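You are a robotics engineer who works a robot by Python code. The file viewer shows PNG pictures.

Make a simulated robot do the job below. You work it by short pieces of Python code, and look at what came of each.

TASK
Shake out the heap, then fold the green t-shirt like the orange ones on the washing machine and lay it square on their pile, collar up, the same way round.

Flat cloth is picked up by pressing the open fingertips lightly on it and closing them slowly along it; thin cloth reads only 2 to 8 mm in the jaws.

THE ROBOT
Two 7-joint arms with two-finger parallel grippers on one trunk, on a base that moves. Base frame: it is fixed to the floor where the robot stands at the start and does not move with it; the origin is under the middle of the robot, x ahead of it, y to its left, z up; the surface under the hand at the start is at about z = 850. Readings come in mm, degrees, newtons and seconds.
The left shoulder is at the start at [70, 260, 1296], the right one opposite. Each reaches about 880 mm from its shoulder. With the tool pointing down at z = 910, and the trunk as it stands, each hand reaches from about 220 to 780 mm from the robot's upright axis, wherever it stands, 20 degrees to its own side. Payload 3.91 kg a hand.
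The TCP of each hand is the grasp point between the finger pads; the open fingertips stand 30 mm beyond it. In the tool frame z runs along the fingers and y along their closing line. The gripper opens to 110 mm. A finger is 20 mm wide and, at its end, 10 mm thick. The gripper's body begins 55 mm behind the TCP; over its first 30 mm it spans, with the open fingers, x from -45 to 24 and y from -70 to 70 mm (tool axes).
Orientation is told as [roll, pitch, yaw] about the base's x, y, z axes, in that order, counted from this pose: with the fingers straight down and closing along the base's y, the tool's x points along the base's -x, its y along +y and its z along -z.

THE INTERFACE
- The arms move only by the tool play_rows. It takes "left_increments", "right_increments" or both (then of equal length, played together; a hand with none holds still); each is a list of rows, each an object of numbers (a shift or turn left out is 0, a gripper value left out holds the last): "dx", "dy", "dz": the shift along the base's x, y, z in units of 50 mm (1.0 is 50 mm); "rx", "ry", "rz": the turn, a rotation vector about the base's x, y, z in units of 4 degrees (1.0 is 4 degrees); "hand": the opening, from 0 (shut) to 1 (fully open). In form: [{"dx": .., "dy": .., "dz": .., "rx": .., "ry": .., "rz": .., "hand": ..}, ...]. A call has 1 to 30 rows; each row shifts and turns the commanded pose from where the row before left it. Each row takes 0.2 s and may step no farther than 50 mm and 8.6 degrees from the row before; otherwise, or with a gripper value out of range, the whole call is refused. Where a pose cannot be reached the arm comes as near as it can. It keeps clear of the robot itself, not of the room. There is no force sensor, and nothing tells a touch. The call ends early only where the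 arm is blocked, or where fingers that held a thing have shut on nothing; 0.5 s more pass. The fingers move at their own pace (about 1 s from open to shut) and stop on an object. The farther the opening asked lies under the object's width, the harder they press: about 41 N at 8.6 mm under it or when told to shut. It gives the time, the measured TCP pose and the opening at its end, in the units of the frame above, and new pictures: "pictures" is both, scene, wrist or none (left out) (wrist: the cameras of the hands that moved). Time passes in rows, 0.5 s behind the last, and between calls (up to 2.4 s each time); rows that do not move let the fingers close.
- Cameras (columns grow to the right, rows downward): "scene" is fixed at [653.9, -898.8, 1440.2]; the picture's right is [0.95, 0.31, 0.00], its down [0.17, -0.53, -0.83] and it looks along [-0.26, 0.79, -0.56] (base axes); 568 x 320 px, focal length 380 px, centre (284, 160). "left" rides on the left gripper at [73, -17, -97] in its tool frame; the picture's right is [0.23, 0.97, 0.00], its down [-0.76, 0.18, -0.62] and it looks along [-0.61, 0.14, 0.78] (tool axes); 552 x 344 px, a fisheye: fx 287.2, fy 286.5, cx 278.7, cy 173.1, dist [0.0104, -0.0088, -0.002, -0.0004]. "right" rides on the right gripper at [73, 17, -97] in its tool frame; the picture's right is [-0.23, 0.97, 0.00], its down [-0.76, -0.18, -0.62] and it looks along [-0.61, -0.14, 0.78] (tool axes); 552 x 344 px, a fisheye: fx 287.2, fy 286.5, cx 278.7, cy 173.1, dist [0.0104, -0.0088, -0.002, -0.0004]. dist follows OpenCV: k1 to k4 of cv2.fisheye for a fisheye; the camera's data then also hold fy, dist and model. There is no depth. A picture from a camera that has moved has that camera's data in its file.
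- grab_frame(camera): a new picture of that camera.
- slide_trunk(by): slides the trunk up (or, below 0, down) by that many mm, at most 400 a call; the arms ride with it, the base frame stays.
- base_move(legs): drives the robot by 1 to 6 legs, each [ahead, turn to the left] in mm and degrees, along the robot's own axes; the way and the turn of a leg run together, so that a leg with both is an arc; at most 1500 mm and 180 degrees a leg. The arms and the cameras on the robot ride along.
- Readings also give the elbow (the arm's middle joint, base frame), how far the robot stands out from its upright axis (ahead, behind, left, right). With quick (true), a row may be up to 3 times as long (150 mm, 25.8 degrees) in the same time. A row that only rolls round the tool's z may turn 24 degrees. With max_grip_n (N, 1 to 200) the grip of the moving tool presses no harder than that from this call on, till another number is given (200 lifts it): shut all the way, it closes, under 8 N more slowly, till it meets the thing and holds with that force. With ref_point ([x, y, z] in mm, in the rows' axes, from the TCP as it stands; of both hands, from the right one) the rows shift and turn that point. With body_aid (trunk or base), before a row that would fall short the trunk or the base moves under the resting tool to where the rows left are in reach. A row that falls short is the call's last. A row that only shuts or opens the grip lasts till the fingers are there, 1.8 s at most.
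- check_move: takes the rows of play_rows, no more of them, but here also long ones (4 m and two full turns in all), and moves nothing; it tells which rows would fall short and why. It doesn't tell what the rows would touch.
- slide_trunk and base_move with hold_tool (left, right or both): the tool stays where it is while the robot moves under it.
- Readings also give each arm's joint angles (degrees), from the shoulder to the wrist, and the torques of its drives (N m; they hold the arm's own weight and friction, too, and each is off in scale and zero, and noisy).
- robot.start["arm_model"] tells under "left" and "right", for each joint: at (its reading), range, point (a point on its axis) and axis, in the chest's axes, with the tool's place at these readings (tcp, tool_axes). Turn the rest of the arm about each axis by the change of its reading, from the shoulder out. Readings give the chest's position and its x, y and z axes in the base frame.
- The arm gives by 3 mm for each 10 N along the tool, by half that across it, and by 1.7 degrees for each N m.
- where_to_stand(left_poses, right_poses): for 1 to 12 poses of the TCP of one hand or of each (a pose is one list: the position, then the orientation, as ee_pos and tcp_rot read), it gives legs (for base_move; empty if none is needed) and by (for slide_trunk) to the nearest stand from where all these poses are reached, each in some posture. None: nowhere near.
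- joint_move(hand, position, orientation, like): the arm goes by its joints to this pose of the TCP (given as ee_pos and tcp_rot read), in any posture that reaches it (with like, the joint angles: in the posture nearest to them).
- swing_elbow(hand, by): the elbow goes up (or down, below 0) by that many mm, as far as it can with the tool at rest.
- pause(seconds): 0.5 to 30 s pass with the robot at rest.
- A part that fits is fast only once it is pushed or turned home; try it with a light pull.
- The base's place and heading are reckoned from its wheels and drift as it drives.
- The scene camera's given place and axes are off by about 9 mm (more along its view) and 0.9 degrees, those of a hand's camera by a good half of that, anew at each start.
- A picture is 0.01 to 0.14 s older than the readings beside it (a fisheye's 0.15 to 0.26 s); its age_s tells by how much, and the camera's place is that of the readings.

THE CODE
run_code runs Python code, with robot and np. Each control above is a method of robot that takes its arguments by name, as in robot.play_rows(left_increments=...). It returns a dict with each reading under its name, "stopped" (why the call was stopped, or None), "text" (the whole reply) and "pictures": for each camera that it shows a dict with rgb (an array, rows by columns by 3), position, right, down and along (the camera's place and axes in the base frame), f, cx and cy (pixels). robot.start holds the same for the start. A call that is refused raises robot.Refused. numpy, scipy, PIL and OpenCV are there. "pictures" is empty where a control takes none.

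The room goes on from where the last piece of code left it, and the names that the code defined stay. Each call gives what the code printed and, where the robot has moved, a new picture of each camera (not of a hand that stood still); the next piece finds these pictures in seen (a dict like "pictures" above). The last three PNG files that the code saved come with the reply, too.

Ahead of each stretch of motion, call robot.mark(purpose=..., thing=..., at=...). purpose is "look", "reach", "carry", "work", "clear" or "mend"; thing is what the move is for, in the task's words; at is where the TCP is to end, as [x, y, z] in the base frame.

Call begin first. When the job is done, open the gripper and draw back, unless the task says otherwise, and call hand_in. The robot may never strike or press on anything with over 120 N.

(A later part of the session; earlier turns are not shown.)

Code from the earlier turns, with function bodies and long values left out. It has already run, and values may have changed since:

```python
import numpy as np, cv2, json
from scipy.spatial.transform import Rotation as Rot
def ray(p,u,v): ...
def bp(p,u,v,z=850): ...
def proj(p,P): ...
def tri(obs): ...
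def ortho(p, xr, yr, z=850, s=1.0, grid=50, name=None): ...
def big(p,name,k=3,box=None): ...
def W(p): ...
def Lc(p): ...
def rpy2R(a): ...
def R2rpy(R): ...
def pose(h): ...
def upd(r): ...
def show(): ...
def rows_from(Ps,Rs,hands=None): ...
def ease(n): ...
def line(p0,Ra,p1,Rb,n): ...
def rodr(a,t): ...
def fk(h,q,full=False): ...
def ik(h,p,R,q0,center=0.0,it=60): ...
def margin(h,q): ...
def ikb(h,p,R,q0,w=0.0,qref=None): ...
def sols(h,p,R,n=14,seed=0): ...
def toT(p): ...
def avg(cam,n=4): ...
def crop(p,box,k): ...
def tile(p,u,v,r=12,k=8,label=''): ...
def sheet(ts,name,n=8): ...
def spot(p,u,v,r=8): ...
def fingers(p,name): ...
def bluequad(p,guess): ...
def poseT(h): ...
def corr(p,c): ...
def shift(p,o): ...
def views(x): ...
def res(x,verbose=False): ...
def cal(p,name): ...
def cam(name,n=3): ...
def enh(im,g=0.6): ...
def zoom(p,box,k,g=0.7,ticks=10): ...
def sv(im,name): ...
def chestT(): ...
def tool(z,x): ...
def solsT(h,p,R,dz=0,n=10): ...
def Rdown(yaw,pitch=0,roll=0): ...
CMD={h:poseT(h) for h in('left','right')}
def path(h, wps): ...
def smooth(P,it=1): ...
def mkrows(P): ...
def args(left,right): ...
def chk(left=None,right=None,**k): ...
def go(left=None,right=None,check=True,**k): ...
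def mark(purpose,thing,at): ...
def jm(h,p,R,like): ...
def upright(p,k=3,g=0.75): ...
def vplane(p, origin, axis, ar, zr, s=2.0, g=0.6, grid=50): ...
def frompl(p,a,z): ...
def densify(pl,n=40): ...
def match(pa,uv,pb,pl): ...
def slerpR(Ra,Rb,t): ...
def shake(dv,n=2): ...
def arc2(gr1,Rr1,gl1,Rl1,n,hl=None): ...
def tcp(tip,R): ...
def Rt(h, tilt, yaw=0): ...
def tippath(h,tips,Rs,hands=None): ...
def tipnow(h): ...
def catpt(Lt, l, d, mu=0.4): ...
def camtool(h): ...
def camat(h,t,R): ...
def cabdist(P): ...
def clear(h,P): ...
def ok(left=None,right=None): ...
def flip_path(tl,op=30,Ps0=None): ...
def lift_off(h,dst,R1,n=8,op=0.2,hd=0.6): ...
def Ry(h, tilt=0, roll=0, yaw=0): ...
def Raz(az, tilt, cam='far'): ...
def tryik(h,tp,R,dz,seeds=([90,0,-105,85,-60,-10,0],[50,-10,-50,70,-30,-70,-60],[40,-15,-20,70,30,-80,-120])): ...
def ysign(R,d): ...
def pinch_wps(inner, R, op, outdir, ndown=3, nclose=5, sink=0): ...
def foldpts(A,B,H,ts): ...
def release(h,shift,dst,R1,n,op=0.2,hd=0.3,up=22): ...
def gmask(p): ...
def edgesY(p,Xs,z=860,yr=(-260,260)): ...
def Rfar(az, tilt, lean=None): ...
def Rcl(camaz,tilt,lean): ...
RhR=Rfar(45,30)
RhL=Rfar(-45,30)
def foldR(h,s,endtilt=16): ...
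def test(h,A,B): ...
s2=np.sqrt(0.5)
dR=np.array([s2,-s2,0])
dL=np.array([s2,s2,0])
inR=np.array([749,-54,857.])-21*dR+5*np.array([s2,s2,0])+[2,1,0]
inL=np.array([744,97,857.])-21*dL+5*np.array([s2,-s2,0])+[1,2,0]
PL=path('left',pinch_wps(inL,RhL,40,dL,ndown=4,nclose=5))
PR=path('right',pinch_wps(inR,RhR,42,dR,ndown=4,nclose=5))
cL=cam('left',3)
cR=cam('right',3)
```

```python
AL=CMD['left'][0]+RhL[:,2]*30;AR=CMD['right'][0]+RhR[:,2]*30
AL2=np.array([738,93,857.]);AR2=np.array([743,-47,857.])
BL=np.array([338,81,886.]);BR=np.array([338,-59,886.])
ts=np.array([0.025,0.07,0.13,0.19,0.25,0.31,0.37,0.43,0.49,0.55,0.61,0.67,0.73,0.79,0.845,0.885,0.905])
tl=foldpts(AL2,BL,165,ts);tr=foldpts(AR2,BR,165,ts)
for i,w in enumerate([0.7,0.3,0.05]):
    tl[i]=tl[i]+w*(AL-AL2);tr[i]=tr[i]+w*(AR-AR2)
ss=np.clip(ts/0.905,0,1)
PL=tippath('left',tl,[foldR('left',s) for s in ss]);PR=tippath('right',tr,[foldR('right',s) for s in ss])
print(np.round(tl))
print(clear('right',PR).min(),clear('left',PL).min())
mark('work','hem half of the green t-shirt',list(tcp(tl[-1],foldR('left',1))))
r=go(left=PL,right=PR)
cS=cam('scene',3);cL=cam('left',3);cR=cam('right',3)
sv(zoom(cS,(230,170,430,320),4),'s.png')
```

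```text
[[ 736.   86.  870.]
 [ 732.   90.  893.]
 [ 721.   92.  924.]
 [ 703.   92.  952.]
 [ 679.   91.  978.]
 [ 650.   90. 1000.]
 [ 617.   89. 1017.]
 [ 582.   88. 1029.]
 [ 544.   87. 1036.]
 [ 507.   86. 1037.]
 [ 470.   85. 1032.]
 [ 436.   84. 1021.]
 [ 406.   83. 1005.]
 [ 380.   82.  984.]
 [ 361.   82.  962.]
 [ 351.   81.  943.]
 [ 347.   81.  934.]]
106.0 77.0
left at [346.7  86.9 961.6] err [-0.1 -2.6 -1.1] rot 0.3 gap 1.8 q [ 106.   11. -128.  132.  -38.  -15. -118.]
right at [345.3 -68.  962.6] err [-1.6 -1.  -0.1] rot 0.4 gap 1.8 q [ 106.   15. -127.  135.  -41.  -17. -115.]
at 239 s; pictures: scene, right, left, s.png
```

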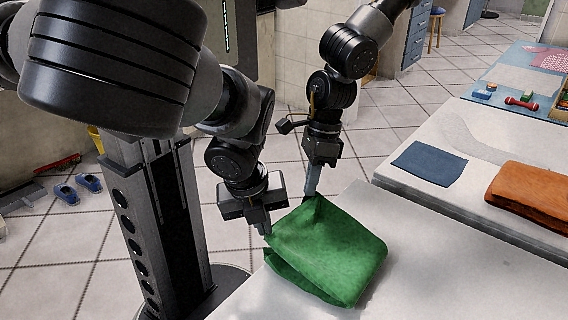

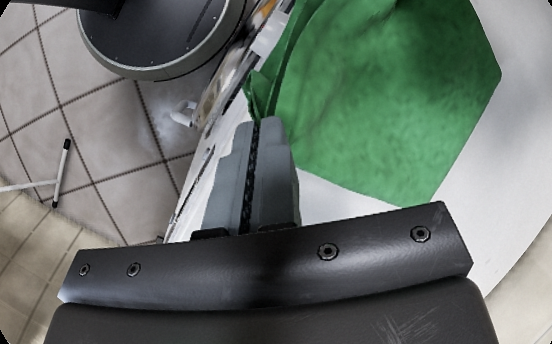

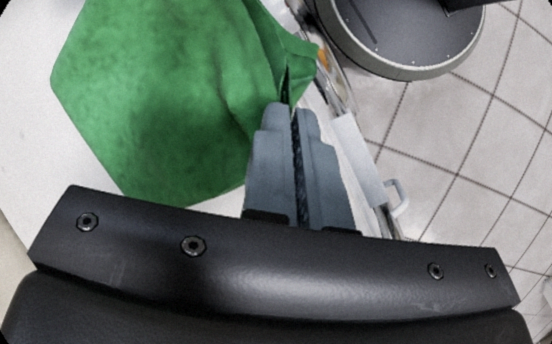

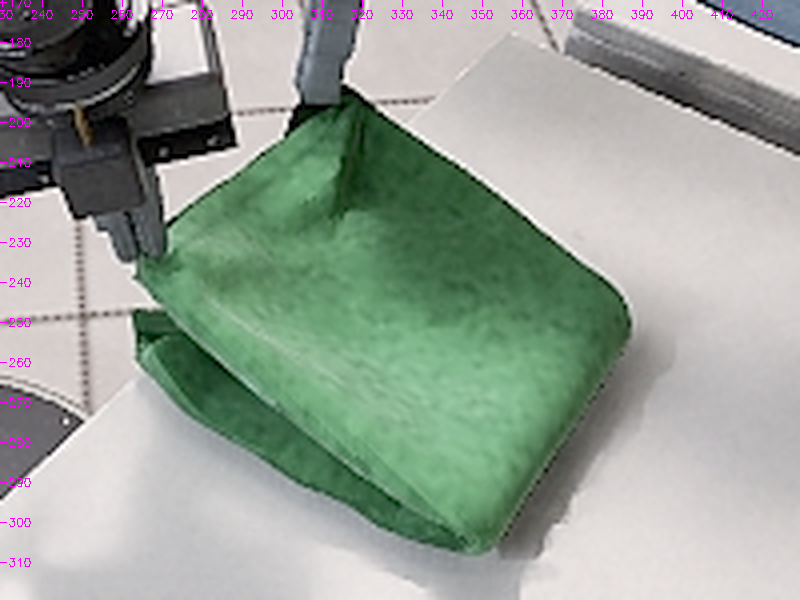

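```python
a=ortho(cS,(290,600),(-120,150),868,2.0,25);b=ortho(cL,(290,600),(-120,150),868,2.0,25);c=ortho(cR,(290,600),(-120,150),868,2.0,25)
sv(np.hstack([b,c]),'o.png');sv(a,'s.png')
print(tri([(cL,50,82),(cR,432,208)]), tri([(cS,350,306),(cL,50,82),(cR,432,208)]))
print(tri([(cS,387,250),(cR,501,75)]))
```

```text
(array([508.6, -49.8, 903.9]), [4.6, 4.6]) (array([534.1, -61.1, 879.9]), [6.1, 4.3, 10.2])
(array([526.7,  96.3, 872.5]), [5.1, 5.1])
at 239 s; pictures: o.png, s.png
```

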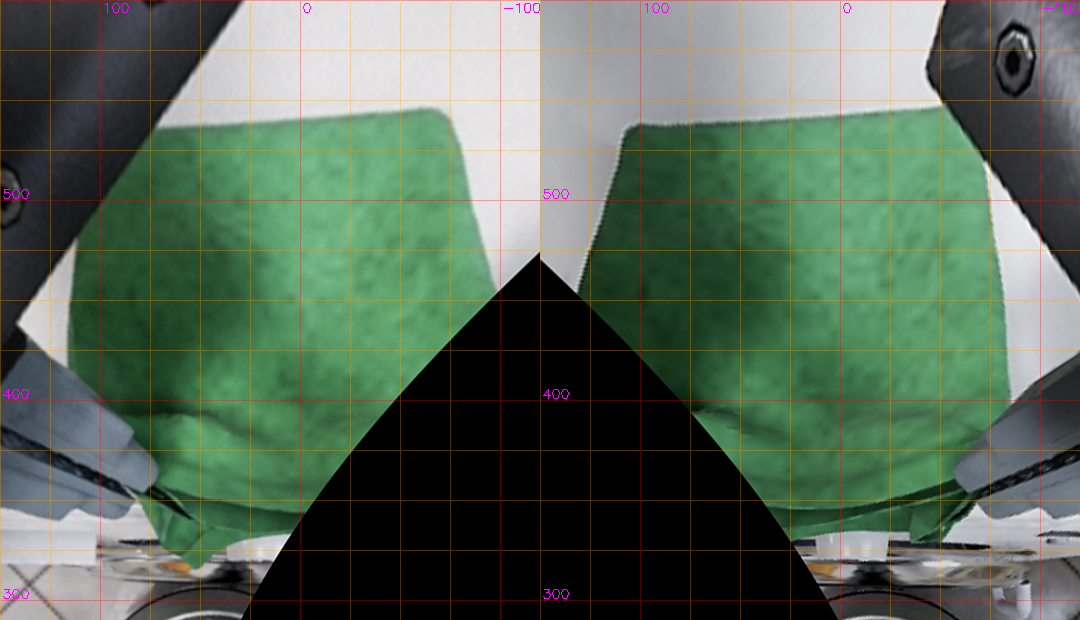

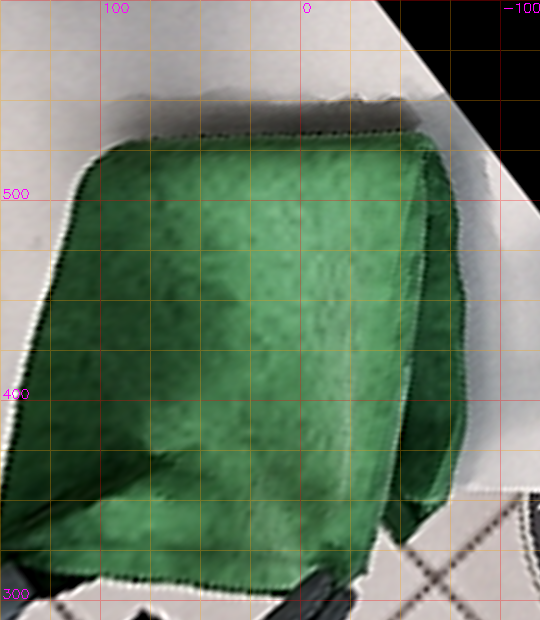

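```python
RL1=foldR('left',1);RR1=foldR('right',1)
tl=[np.array(t,float) for t in [(343,82,918),(340,82,900),(339,82,888),(339,82,884)]]
tr=[np.array(t,float) for t in [(344,-60,918),(342,-60,900),(341,-60,888),(341,-60,884)]]
r=go(left=tippath('left',tl,[RL1]*4),right=tippath('right',tr,[RR1]*4))
cS=cam('scene',3);cL=cam('left',3);cR=cam('right',3)
sv(zoom(cS,(230,170,430,320),4),'s.png')
am=robot.start['arm_model']['left'];print(type(am), am.keys() if isinstance(am,dict) else len(am))
try: print([j['range'] for j in (am if isinstance(am,list) else [v for k,v in am.items() if isinstance(v,dict) and 'range' in v])])
except Exception as e: print(am)
```

```text
left at [339.   87.7 911.8] err [ 0.  -2.6 -1. ] rot 0.3 gap 1.8 q [  97.   12. -127.  129.  -40.  -21. -122.]
right at [339.5 -69.2 912.6] err [-1.5 -0.9 -0.2] rot 0.3 gap 1.8 q [  96.   16. -127.  132.  -43.  -23. -120.]
<class 'dict'> dict_keys(['at', 'range', 'point', 'axis', 'slides', 'tcp', 'tool_axes'])
[]
at 241 s; pictures: scene, right, left, s.png
```

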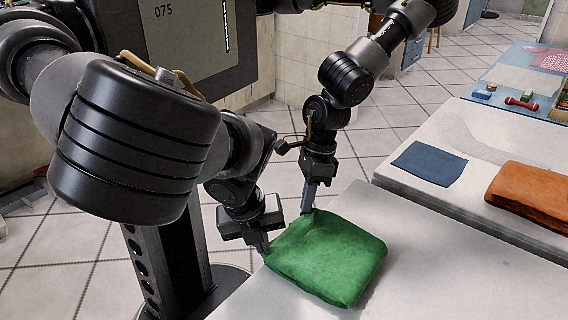

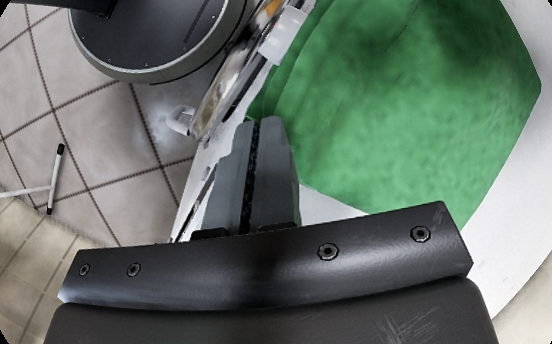

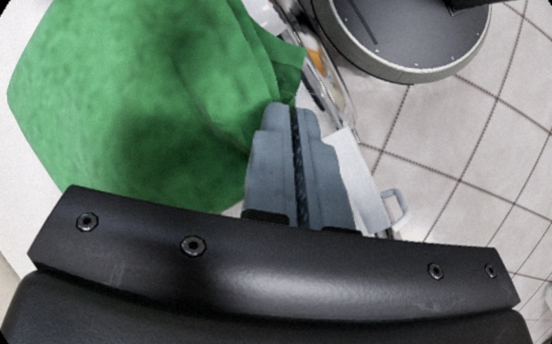

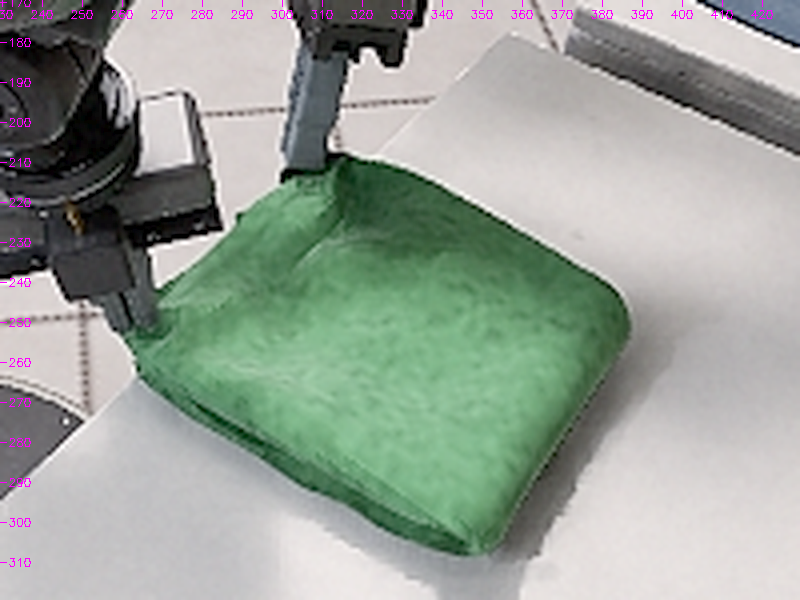

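```python
print(am['range'])
def Rc(side,tilt,yaw=0):
    # closing along X, camera toward side*Y, fingers tilted forward
    return Rot.from_euler('z',yaw,degrees=True).as_matrix()@Rot.from_euler('y',-tilt,degrees=True).as_matrix()@Rdown(180+90*side)
for side in (-1,1):
    w=[(CMD['left'][0]+[0,0,50],CMD['left'][1],1)]
    if side==1: w+=[(tcp(np.array([450,60,980.]),Rfar(-40,0)),Rfar(-40,0),1),(tcp(np.array([500,30,980.]),Rfar(30,0)),Rfar(30,0),1)]
    for tp,t in [((525,12,960),0),((520,12,856),0),((490,20,1000),20),((480,40,1120),45),((620,260,1140),65),((825,480,1130),70),((740,480,1060),65),((650,480,905),58)]:
        w.append((tcp(np.array(tp,float),Rc(side,t)),Rc(side,t),2))
    P=path('left',w);P2=path('right',[(CMD['right'][0]+[0,0,50],RR1,1),(CMD['right'][0]+[0,-130,110],RR1,1)])
    print(side);
    try: robot_t=robot.check_move(**args(P,P2))['text'];print(robot_t)
    except Exception as e: print(e)
    print(clear('left',P))
    for tp,t in [((520,12,856),0),((825,480,1130),70),((650,480,905),58)]: print('  ',tryik('left',np.array(tp,float),Rc(side,t),0))
```

```text
[[-66.0, 170.0], [-23.0, 147.0], [-147.0, 147.0], [2.0, 144.0], [-84.0, 84.0], [-115.0, 115.0], [-172.0, 172.0]]
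-1
right hand would fall short: row 2, 3, 4, 5, 6, 7, 8, 9, 10, 11, 12, 13, 14, 15, 16, 17 (row 2: joint 3, 4 at its end (1 is at the shoulder); short by 36.0 mm and 0.0 degrees; the last pose is in reach with the trunk moved by 50.0 mm; with body_aid the robot looks for a place from which the rows are in reach)
[138. 126. 121. 126. 130. 145. 125. 139. 167. 206. 177. 160. 130. 112. 147. 184. 256. 303.]
   [  89.   -7. -117.   72.  -64.    7. -100.] e=0.0 m=16 elb=[ 431.  208. 1250.]
   [  99.   47. -118.   69.   -7.  -15. -159.] e=0.0 m=13 elb=[ 328.  536. 1301.]
   [  76.   61. -116.   93.    6.  -29. -172.] e=0.0 m=0 elb=[ 243.  596. 1207.]
1
right hand would fall short: row 2, 3, 4, 5, 6, 7, 8, 9, 10, 11, 12, 13, 14, 15, 16, 17, 18, 19 (row 2: joint 3, 4 at its end (1 is at the shoulder); short by 36.0 mm and 0.0 degrees; the last pose is in reach with the trunk moved by 50.0 mm; with body_aid the robot looks for a place from which the rows are in reach)
[138. 126. 127. 121. 120. 118. 143. 167. 133. 121. 132. 172. 155. 160. 134. 115. 150. 187. 260. 333.]
   [  88.   -7. -116.   72.  -65.    6.   79.] e=0.0 m=16 elb=[ 431.  209. 1247.]
   [ 73.  47. -63.  68. -24. -21. -10.] e=0.0 m=60 elb=[ 318.  539. 1201.]
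   [ 18.  44. -13.  92. -28. -34. -33.] e=0.0 m=52 elb=[ 164.  532. 1016.]
at 241 s; pictures: scene
```

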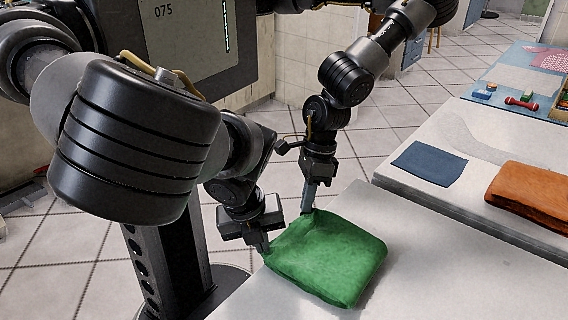

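```python
c,Rcst=chestT()
for t in (45,52,58):
  for seed in ([76,61,-116,93,6,-29,-160],[100,70,-130,90,30,-20,-150],[110,60,-140,90,30,-20,-150]):
    R=Rc(-1,t);q,e=ikb('left',Rcst.T@(tcp(np.array([650,480,905.]),R)-c),Rcst.T@R,seed,w=2)
    print(t,q.round(),round(e,1),margin('left',q).round(),(Rcst@fk('left',q,True)[2][3]+c).round())
for dst,R1 in (([370,-230,1000],Rfar(100,5,90)),([390,-250,1000],Rfar(70,5,90))):
    P2=path('right',[(CMD['right'][0]+[0,-10,40],RR1,1),(np.array(dst,float),R1,8)])
    chk(None,P2)
```

```text
45 [  80.   60. -109.   91.  -20.  -24. -163.] 0.0 9.0 [ 259.  590. 1225.]
45 [  80.   60. -109.   91.  -20.  -24. -163.] 0.0 9.0 [ 259.  590. 1225.]
45 [  80.   60. -109.   91.  -20.  -24. -163.] 0.0 9.0 [ 259.  590. 1225.]
52 [  78.   61. -112.   93.   -7.  -27. -167.] 0.0 5.0 [ 248.  595. 1216.]
52 [  78.   61. -112.   93.   -7.  -27. -167.] 0.0 5.0 [ 248.  595. 1216.]
52 [  78.   61. -112.   93.   -7.  -27. -167.] 0.0 5.0 [ 248.  595. 1216.]
58 [  76.   61. -116.   93.    6.  -29. -172.] 0.0 0.0 [ 243.  596. 1207.]
58 [  76.   61. -116.   93.    6.  -29. -172.] 0.0 0.0 [ 243.  596. 1207.]
58 [  76.   61. -116.   93.    6.  -29. -172.] 0.0 0.0 [ 243.  596. 1207.]
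CHECK: every row is in reach
CHECK: every row is in reach
at 241 s; pictures: scene
```

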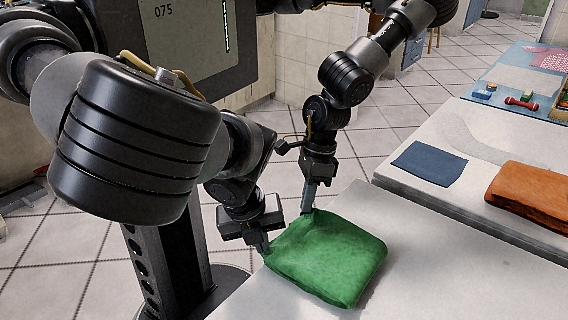

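```python
mark('clear','hem of the green t-shirt',[380,-230,1000])
pl,Rl=CMD['left'];pr,Rr=CMD['right']
PL=path('left',[(None,None,1,0.16),(None,None,1),(pl+[-2,3,24],Rl,1)])
PR=path('right',[(None,None,1,0.16),(None,None,1),(pr+[-2,-3,24],Rr,1)])
t0=PL[0][-1]+Rl[:,2]*30
N=27
for i in range(1,N+1):
    s=i/N;az=-135+225*s;tilt=16*max(0,1-s*2.5)
    R=Rfar(az,tilt,-90)
    u=s*s*(3-2*s)
    tp=t0+(np.array([528,12,965.])-t0)*u+np.array([0,0,1.])*(45*np.sin(np.pi*min(1,s**0.55)))*(1-s)**0.3
    PL[0].append(tcp(tp,R));PL[1].append(R);PL[2].append(0.16+(0.44-0.16)*s)
p0=PR[0][-1];R1=Rfar(80,5,90);dst=np.array([385,-250,1010.])
for i,s in enumerate(ease(11)[1:]):
    p=p0+(dst-p0)*s;p[2]=p0[2]+(dst[2]-p0[2])*min(1,(i+1)/6)**0.8
    PR[0].append(p);PR[1].append(slerpR(Rr,R1,s));PR[2].append(0.16+0.34*s)
print(np.round([p+R[:,2]*30 for p,R in zip(PL[0],PL[1])])[::3])
print(max(np.degrees(Rot.from_matrix(b@a.T).magnitude()) for a,b in zip(PL[1],PL[1][1:])))
chk(PL,PR)
```

```text
[[339.  82. 884.]
 [337.  85. 908.]
 [344.  82. 945.]
 [361.  76. 956.]
 [387.  66. 962.]
 [417.  55. 966.]
 [448.  42. 968.]
 [478.  31. 969.]
 [504.  21. 969.]
 [521.  15. 968.]
 [528.  12. 965.]]
8.463767563827718
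CHECK: every row is in reach
at 241 s; pictures: scene
```

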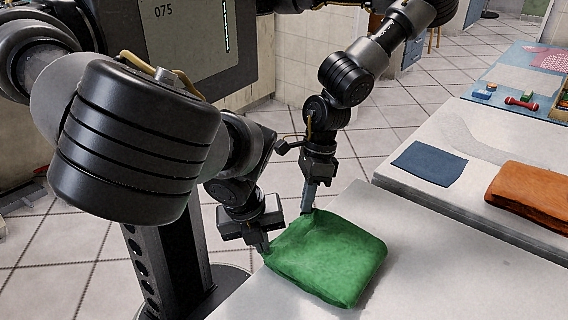

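```python
mark('reach','fold edge of the folded green t-shirt',[528,12,995])
r=go(left=PL,right=PR)
cS=cam('scene',6);cL=cam('left',5);cR=cam('right',3)
sv(zoom(cS,(230,170,430,320),4),'s.png');sv(ortho(cL,(300,600),(-120,150),875,2.6,25),'l.png')
sv(ortho(cS,(540,900),(320,640),885,2.4,25),'p.png')
```

```text
left at [528.3   9.9 993.6] err [ 0.3 -2.1 -1.4] rot 0.3 gap 49.0 q [ 101.   -6. -113.   77.  -69.   16.   82.]
right at [ 382.2 -252.  1009.8] err [-2.8 -2.  -0.2] rot 0.2 gap 55.8 q [ 114.   44. -126.  138.  -60.   -1.  -80.]
at 248 s; pictures: scene, right, left, s.png, l.png, p.png
```

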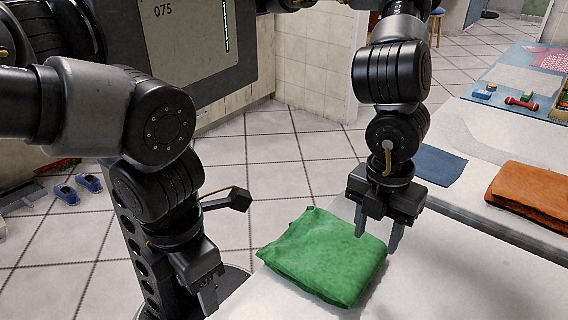

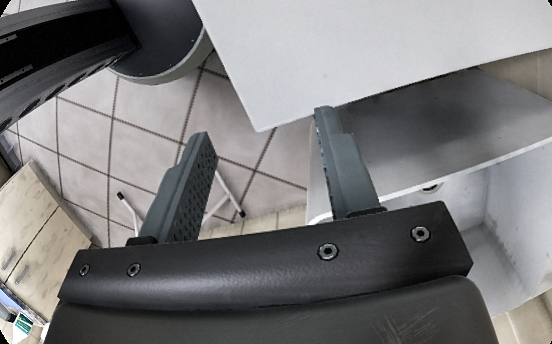

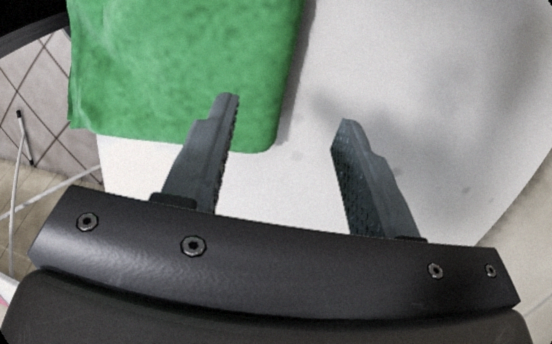

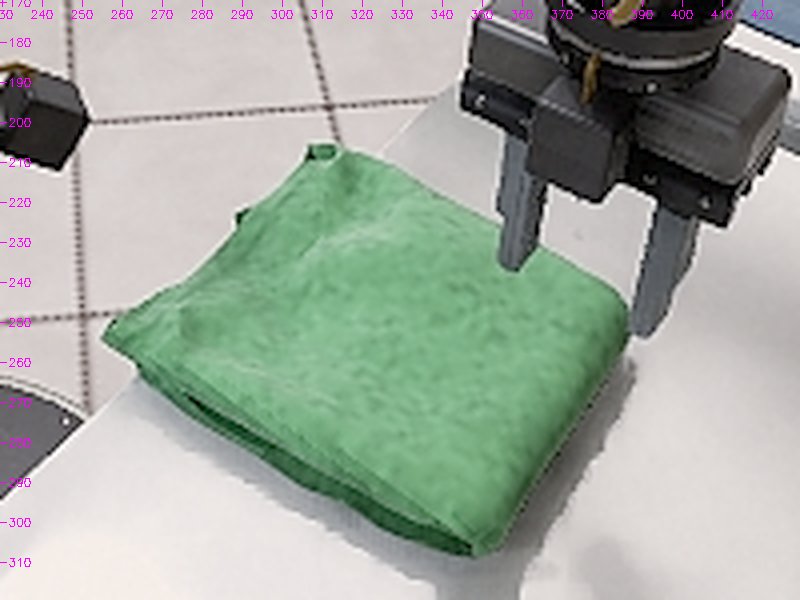

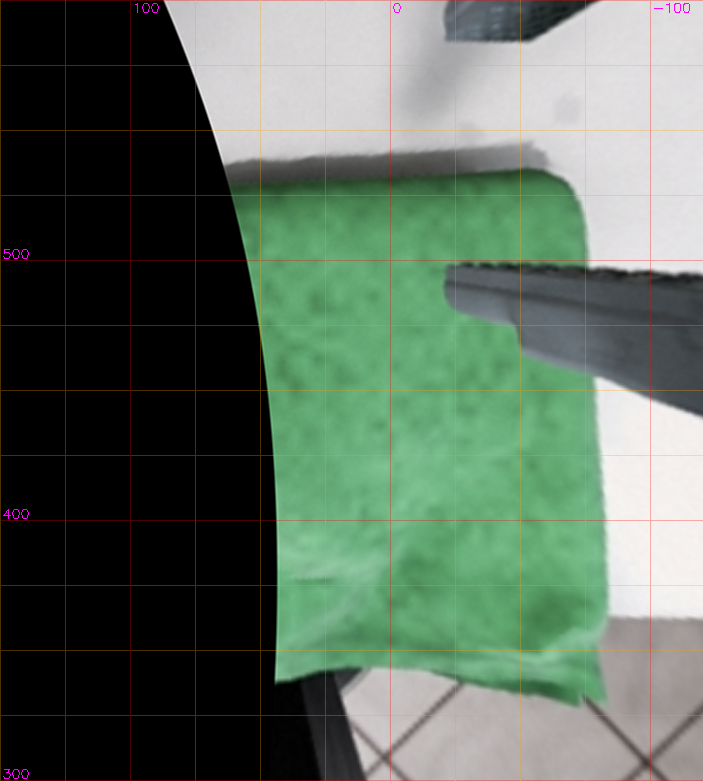

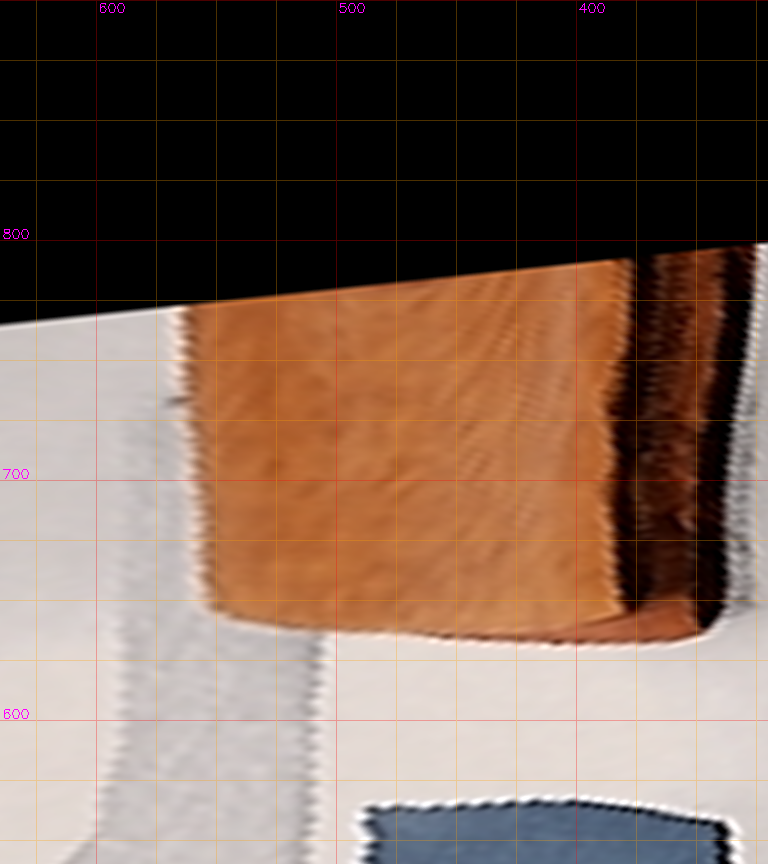

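```python
Rp=Rc(1,0,2.5)
mark('reach','fold edge of the folded green t-shirt',[514,11,886])
T=lambda x,y,z:tcp(np.array([x,y,z],float),Rp)
PL=path('left',[(T(523,13,895),Rp,3,44/110),(T(522.5,13,868),Rp,2),(T(522.5,13,856),Rp,2),(None,None,1),(T(513,12.5,856),Rp,5,0.05),(None,None,1,0.0)])
r=go(left=PL)
cS=cam('scene',3);cL=cam('left',3)
sv(zoom(cS,(230,170,430,320),4),'s.png');sv(zoom(cL,(150,0,440,220),3),'l.png')
```

```text
left at [514.5  10.4 887.1] err [ 1.5 -2.1  1.1] rot 0.2 gap 6.8 q [  90.   -8. -118.   74.  -63.    7.   84.]
at 256 s; pictures: scene, left, s.png, l.png
```

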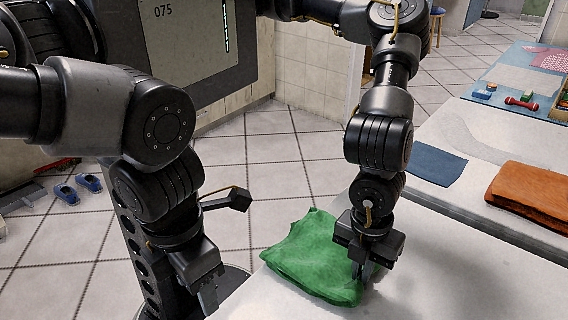

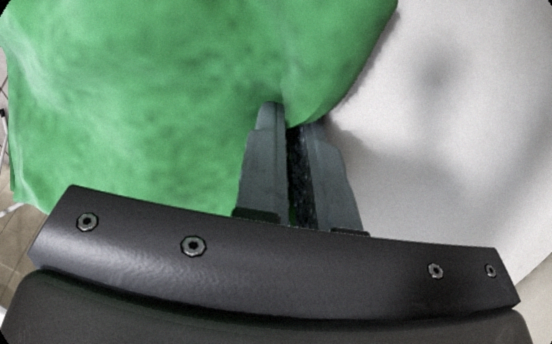

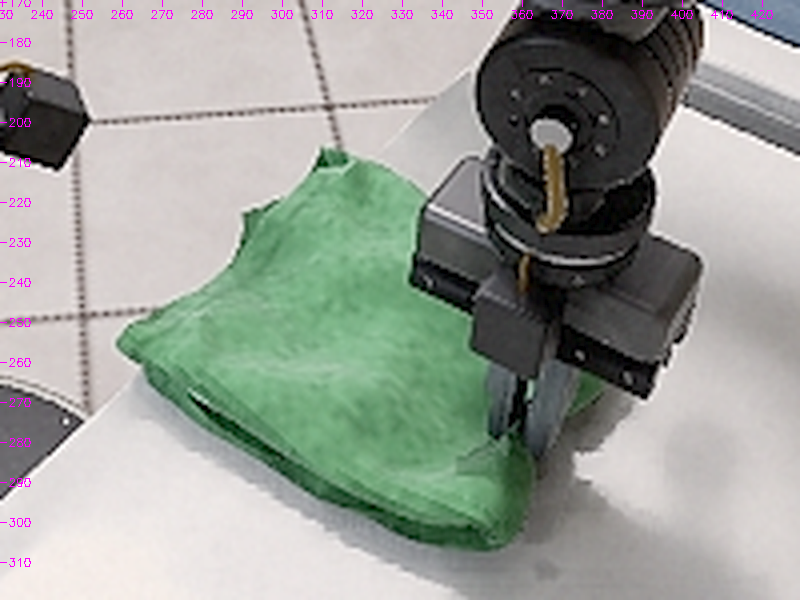

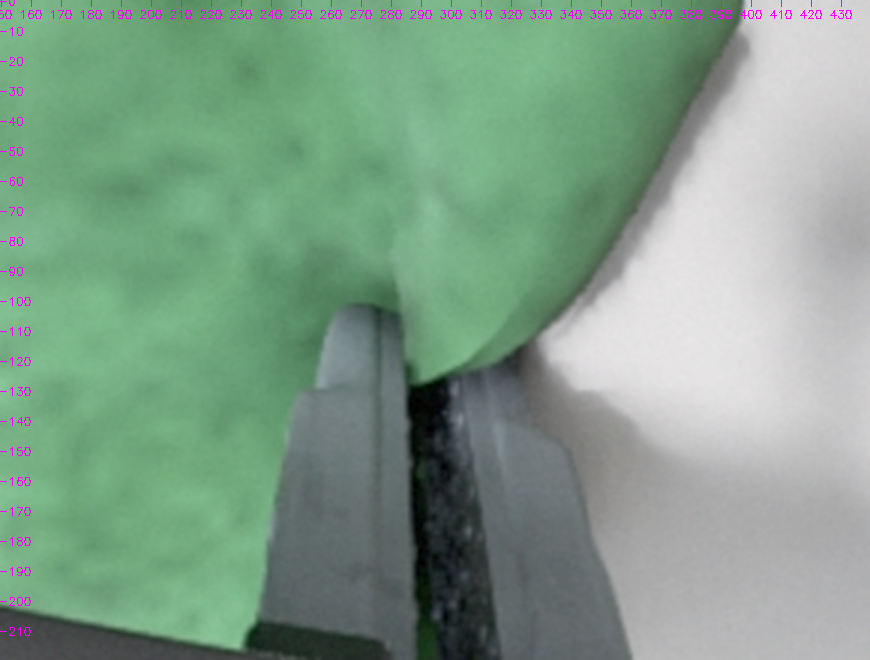

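```python
mark('carry','folded green t-shirt',[450,45,1140])
pts=[(513,12.5,866,0),(511,12,890,0),(505,12,925,1),(495,12,962,3),(482,12,998,5),(468,14,1032,8),(457,19,1062,12),(452,27,1087,16),(452,37,1104,19),(454,45,1111,21),(455,48,1113,22)]
PL=tippath('left',[np.array(p[:3],float) for p in pts],[Rc(1,p[3],2.5) for p in pts])
print(clear('left',PL).min())
r=go(left=PL)
cS=cam('scene',3);cL=cam('left',3)
sv(zoom(cS,(250,60,470,300),4),'s.png')
```

```text
121.0
left at [ 444.2   45.6 1139.4] err [ 0.4 -1.9 -1.4] rot 0.4 gap 5.8 q [ 128.   -0. -108.  120.  -67.    5.  120.]
at 260 s; pictures: scene, left, s.png
```

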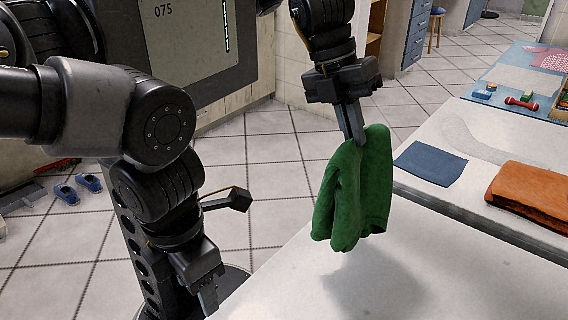

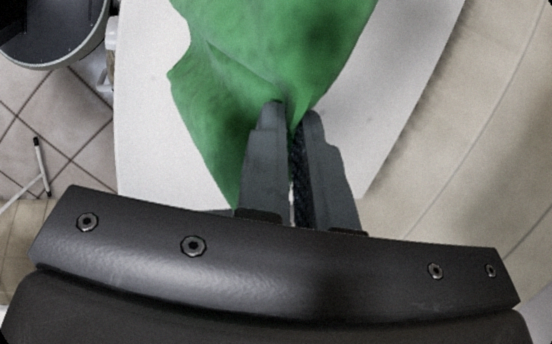

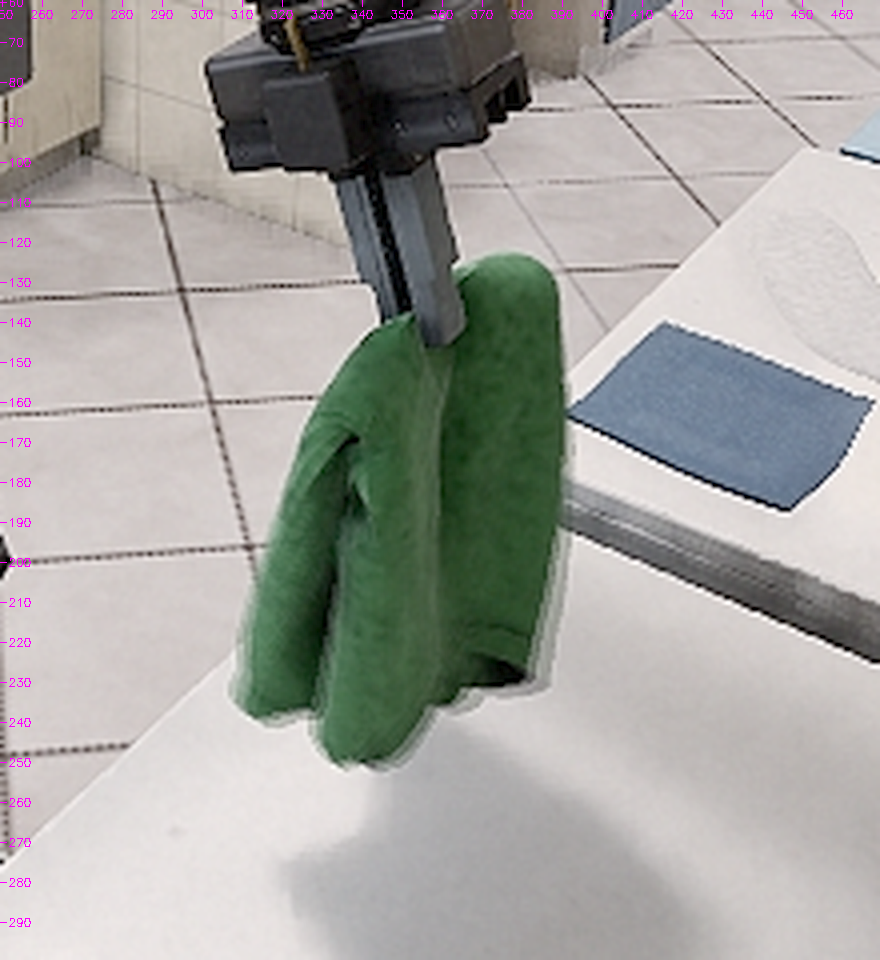

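```python
cS=cam('scene',2);cL=cam('left',2)
sv(zoom(cS,(285,100,415,270),6,g=0.6),'s.png')
def onY(p,u,v,Y):
    o,d=p['position'],ray(p,u,v)
    if isinstance(d,tuple): o,d=d
    return (o+d*(Y-o[1])/d[1]).round(0)
for uv,Y in [((340,251),-35),((316,239),-35),((385,231),120),((381,227),100),((358,236),0),((378,123),125),((337,168),-35),((360,145),46)]:
    print(uv,onY(cS,*uv,Y))
print(proj(cS,np.array([tipnow('left')])))
```

```text
(340, 251) [487. -35. 952.]
(316, 239) [439. -35. 950.]
(385, 231) [506. 120. 887.]
(381, 227) [503. 100. 912.]
(358, 236) [500.   0. 967.]
(378, 123) [ 453.  125. 1114.]
(337, 168) [ 467.  -35. 1114.]
(360, 145) [ 461.   46. 1111.]
[[357.5 142. ]]
at 260 s; pictures: s.png
```

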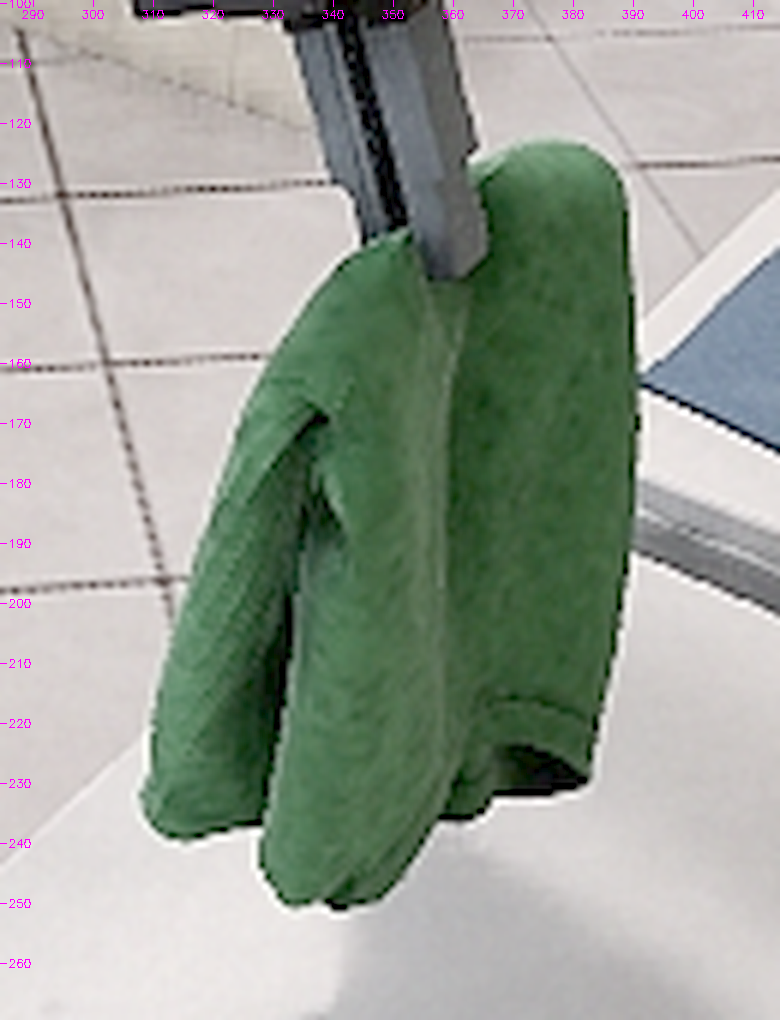

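```python
mark('carry','folded green t-shirt',[735,478,1145])
t0=np.array([455,48,1113.]);t1=np.array([760,478,1132.]);cp=np.array([560,400,1140.])
ss=ease(18)[1:]
tips=[(1-s)**2*t0+2*s*(1-s)*cp+s*s*t1 for s in ss]
Rs=[Rc(1,22+38*s,2.5*(1-s)) for s in ss]
PL=tippath('left',tips,Rs)
print(clear('left',PL).min(),max(np.linalg.norm(np.diff(PL[0],axis=0),axis=1)))
r=go(left=PL)
show()
cS=cam('scene',2);cL=cam('left',2)
sv(zoom(cS,(420,20,568,260),4,g=0.6),'s.png');sv(zoom(cL,(0,0,552,260),2,g=0.6,ticks=20),'l.png')
```

```text
93.0 41.34205200726502
left at [ 734.2  476.1 1145.6] err [ 0.2 -1.9 -1.4] rot 0.5 gap 5.8 q [ 109.   52. -122.   84.  -23.  -16.   27.]
left T [ 734.2  476.1 1145.6] rpyT [ 59.5   0.1 -89.8] gap 5.8 q [109.2, 52.1, -121.7, 83.5, -22.8, -16.3, 26.8] elbT [ 293.  561. 1340.]
right T [ 382.7 -251.5 1009.5] rpyT [  -0.7    4.9 -100.1] gap 55.8 q [114.4, 44.0, -125.9, 137.5, -60.0, -1.4, -80.5] elbT [ 354. -485. 1375.]
base [154.8, -244.8, -18.7] chest [154.7, -246.0, 1271.9] t 264.5
at 266 s; pictures: scene, left, s.png, l.png
```

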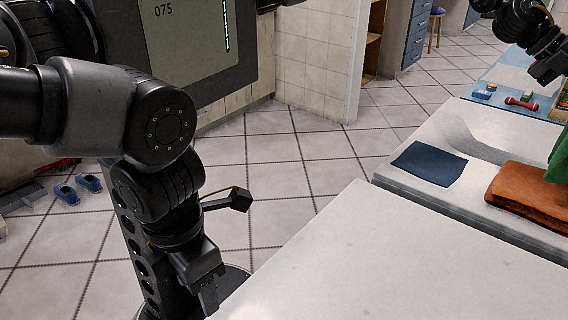

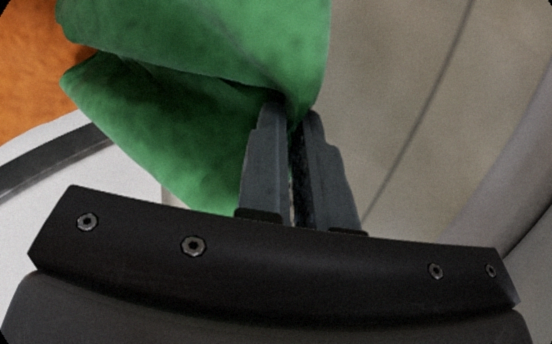

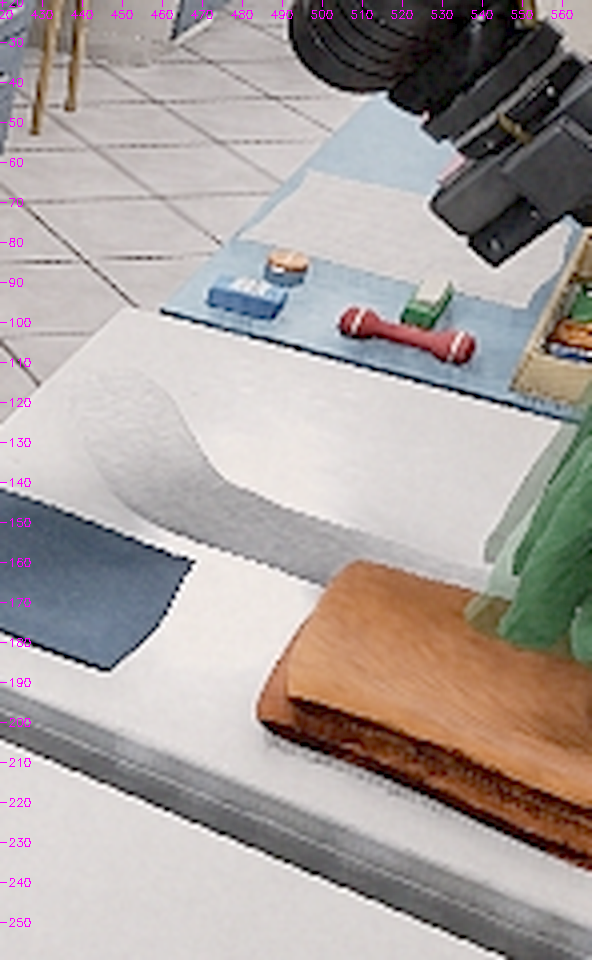

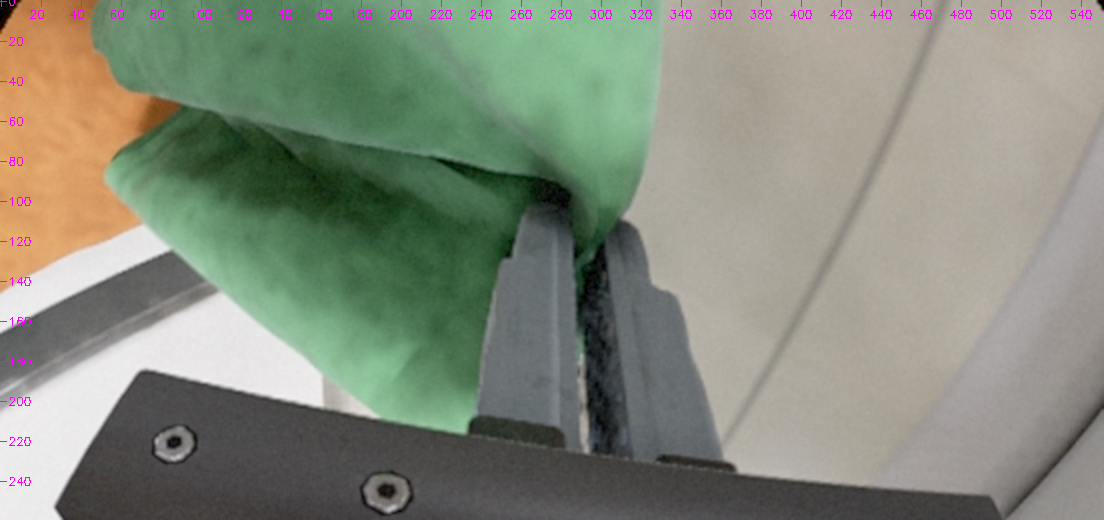

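```python
Rv=Rfar(56,82)
tipv=np.array([575,235,1075.])
P=path('right',[(tcp(tipv,Rv),Rv,18,0.9)])
print(clear('right',P).min(),max(np.linalg.norm(np.diff(P[0],axis=0),axis=1)))
print(tryik('right',tipv,Rv,0,seeds=([100,0,-120,90,-30,-10,-80],[90,0,-105,85,-60,-10,0])))
chk(None,P)
```

```text
216.0 29.22231955654004
[  65.    7.  -90.   95.    8.  -34. -114.] e=0.0 m=30 elb=[ 419. -254. 1113.]
CHECK: every row is in reach
at 268 s; pictures: scene
```

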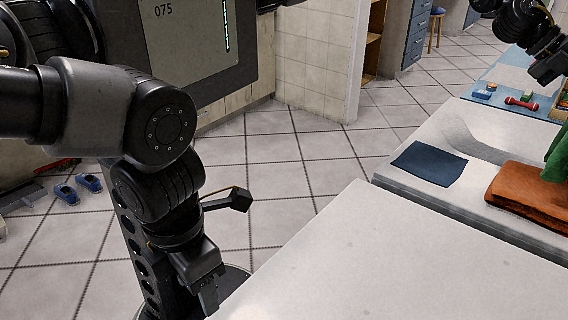

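```python
mark('look','pile of orange t-shirts',list(tcp(tipv,Rv)))
r=go(right=P)
cS=cam('scene',1);cL=cam('left',1);cR=cam('right',1)
sv(zoom(cR,(100,0,400,200),4,g=0.7),'r.png')
```

```text
right at [ 555.9  208.9 1079.3] err [-2.5 -1.5  0.1] rot 0.2 gap 100.1 q [  74.    7. -102.   96.   15.  -35. -106.]
at 273 s; pictures: scene, right, r.png
```

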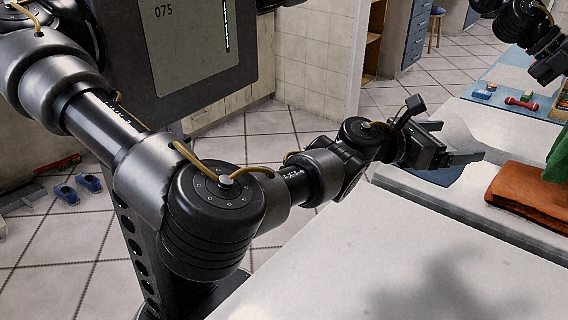

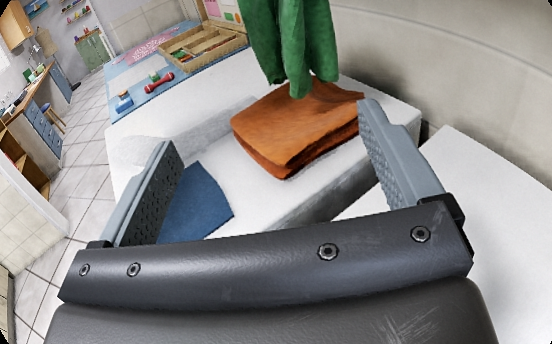

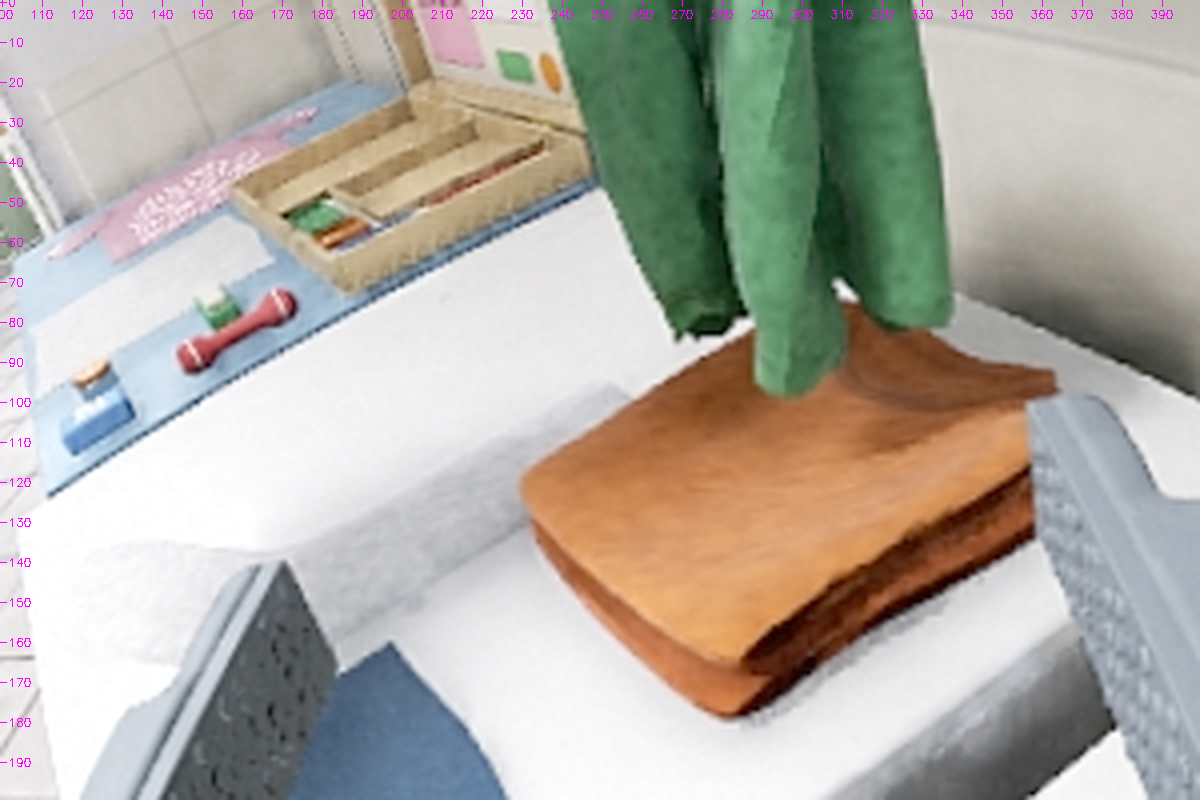

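```python
cS=cam('scene',5);cR=cam('right',5);cL=cam('left',2)
cS0,cR0=cS,cR
sv(zoom(cR,(220,50,380,190),7,g=0.6),'r.png');sv(zoom(cS,(475,130,568,245),9,g=0.6),'s.png')
print(tri([(cR,285,164),(cS,492,194)]));print(tri([(cR,230,121),(cS,505,162)]));print(tri([(cR,281,178),(cS,485,200)]))
sv(np.hstack([ortho(cR,(590,900),(330,630),888,1.8,25),ortho(cS,(590,900),(330,630),888,1.8,25)]),'o.png')
```

```text
(array([648. , 383.1, 885.1]), [3.6, 3.6])
(array([641.5, 534.5, 891. ]), [5.9, 5.9])
(array([639. , 391.8, 856.1]), [3.5, 3.5])
at 274 s; pictures: r.png, s.png, o.png
```

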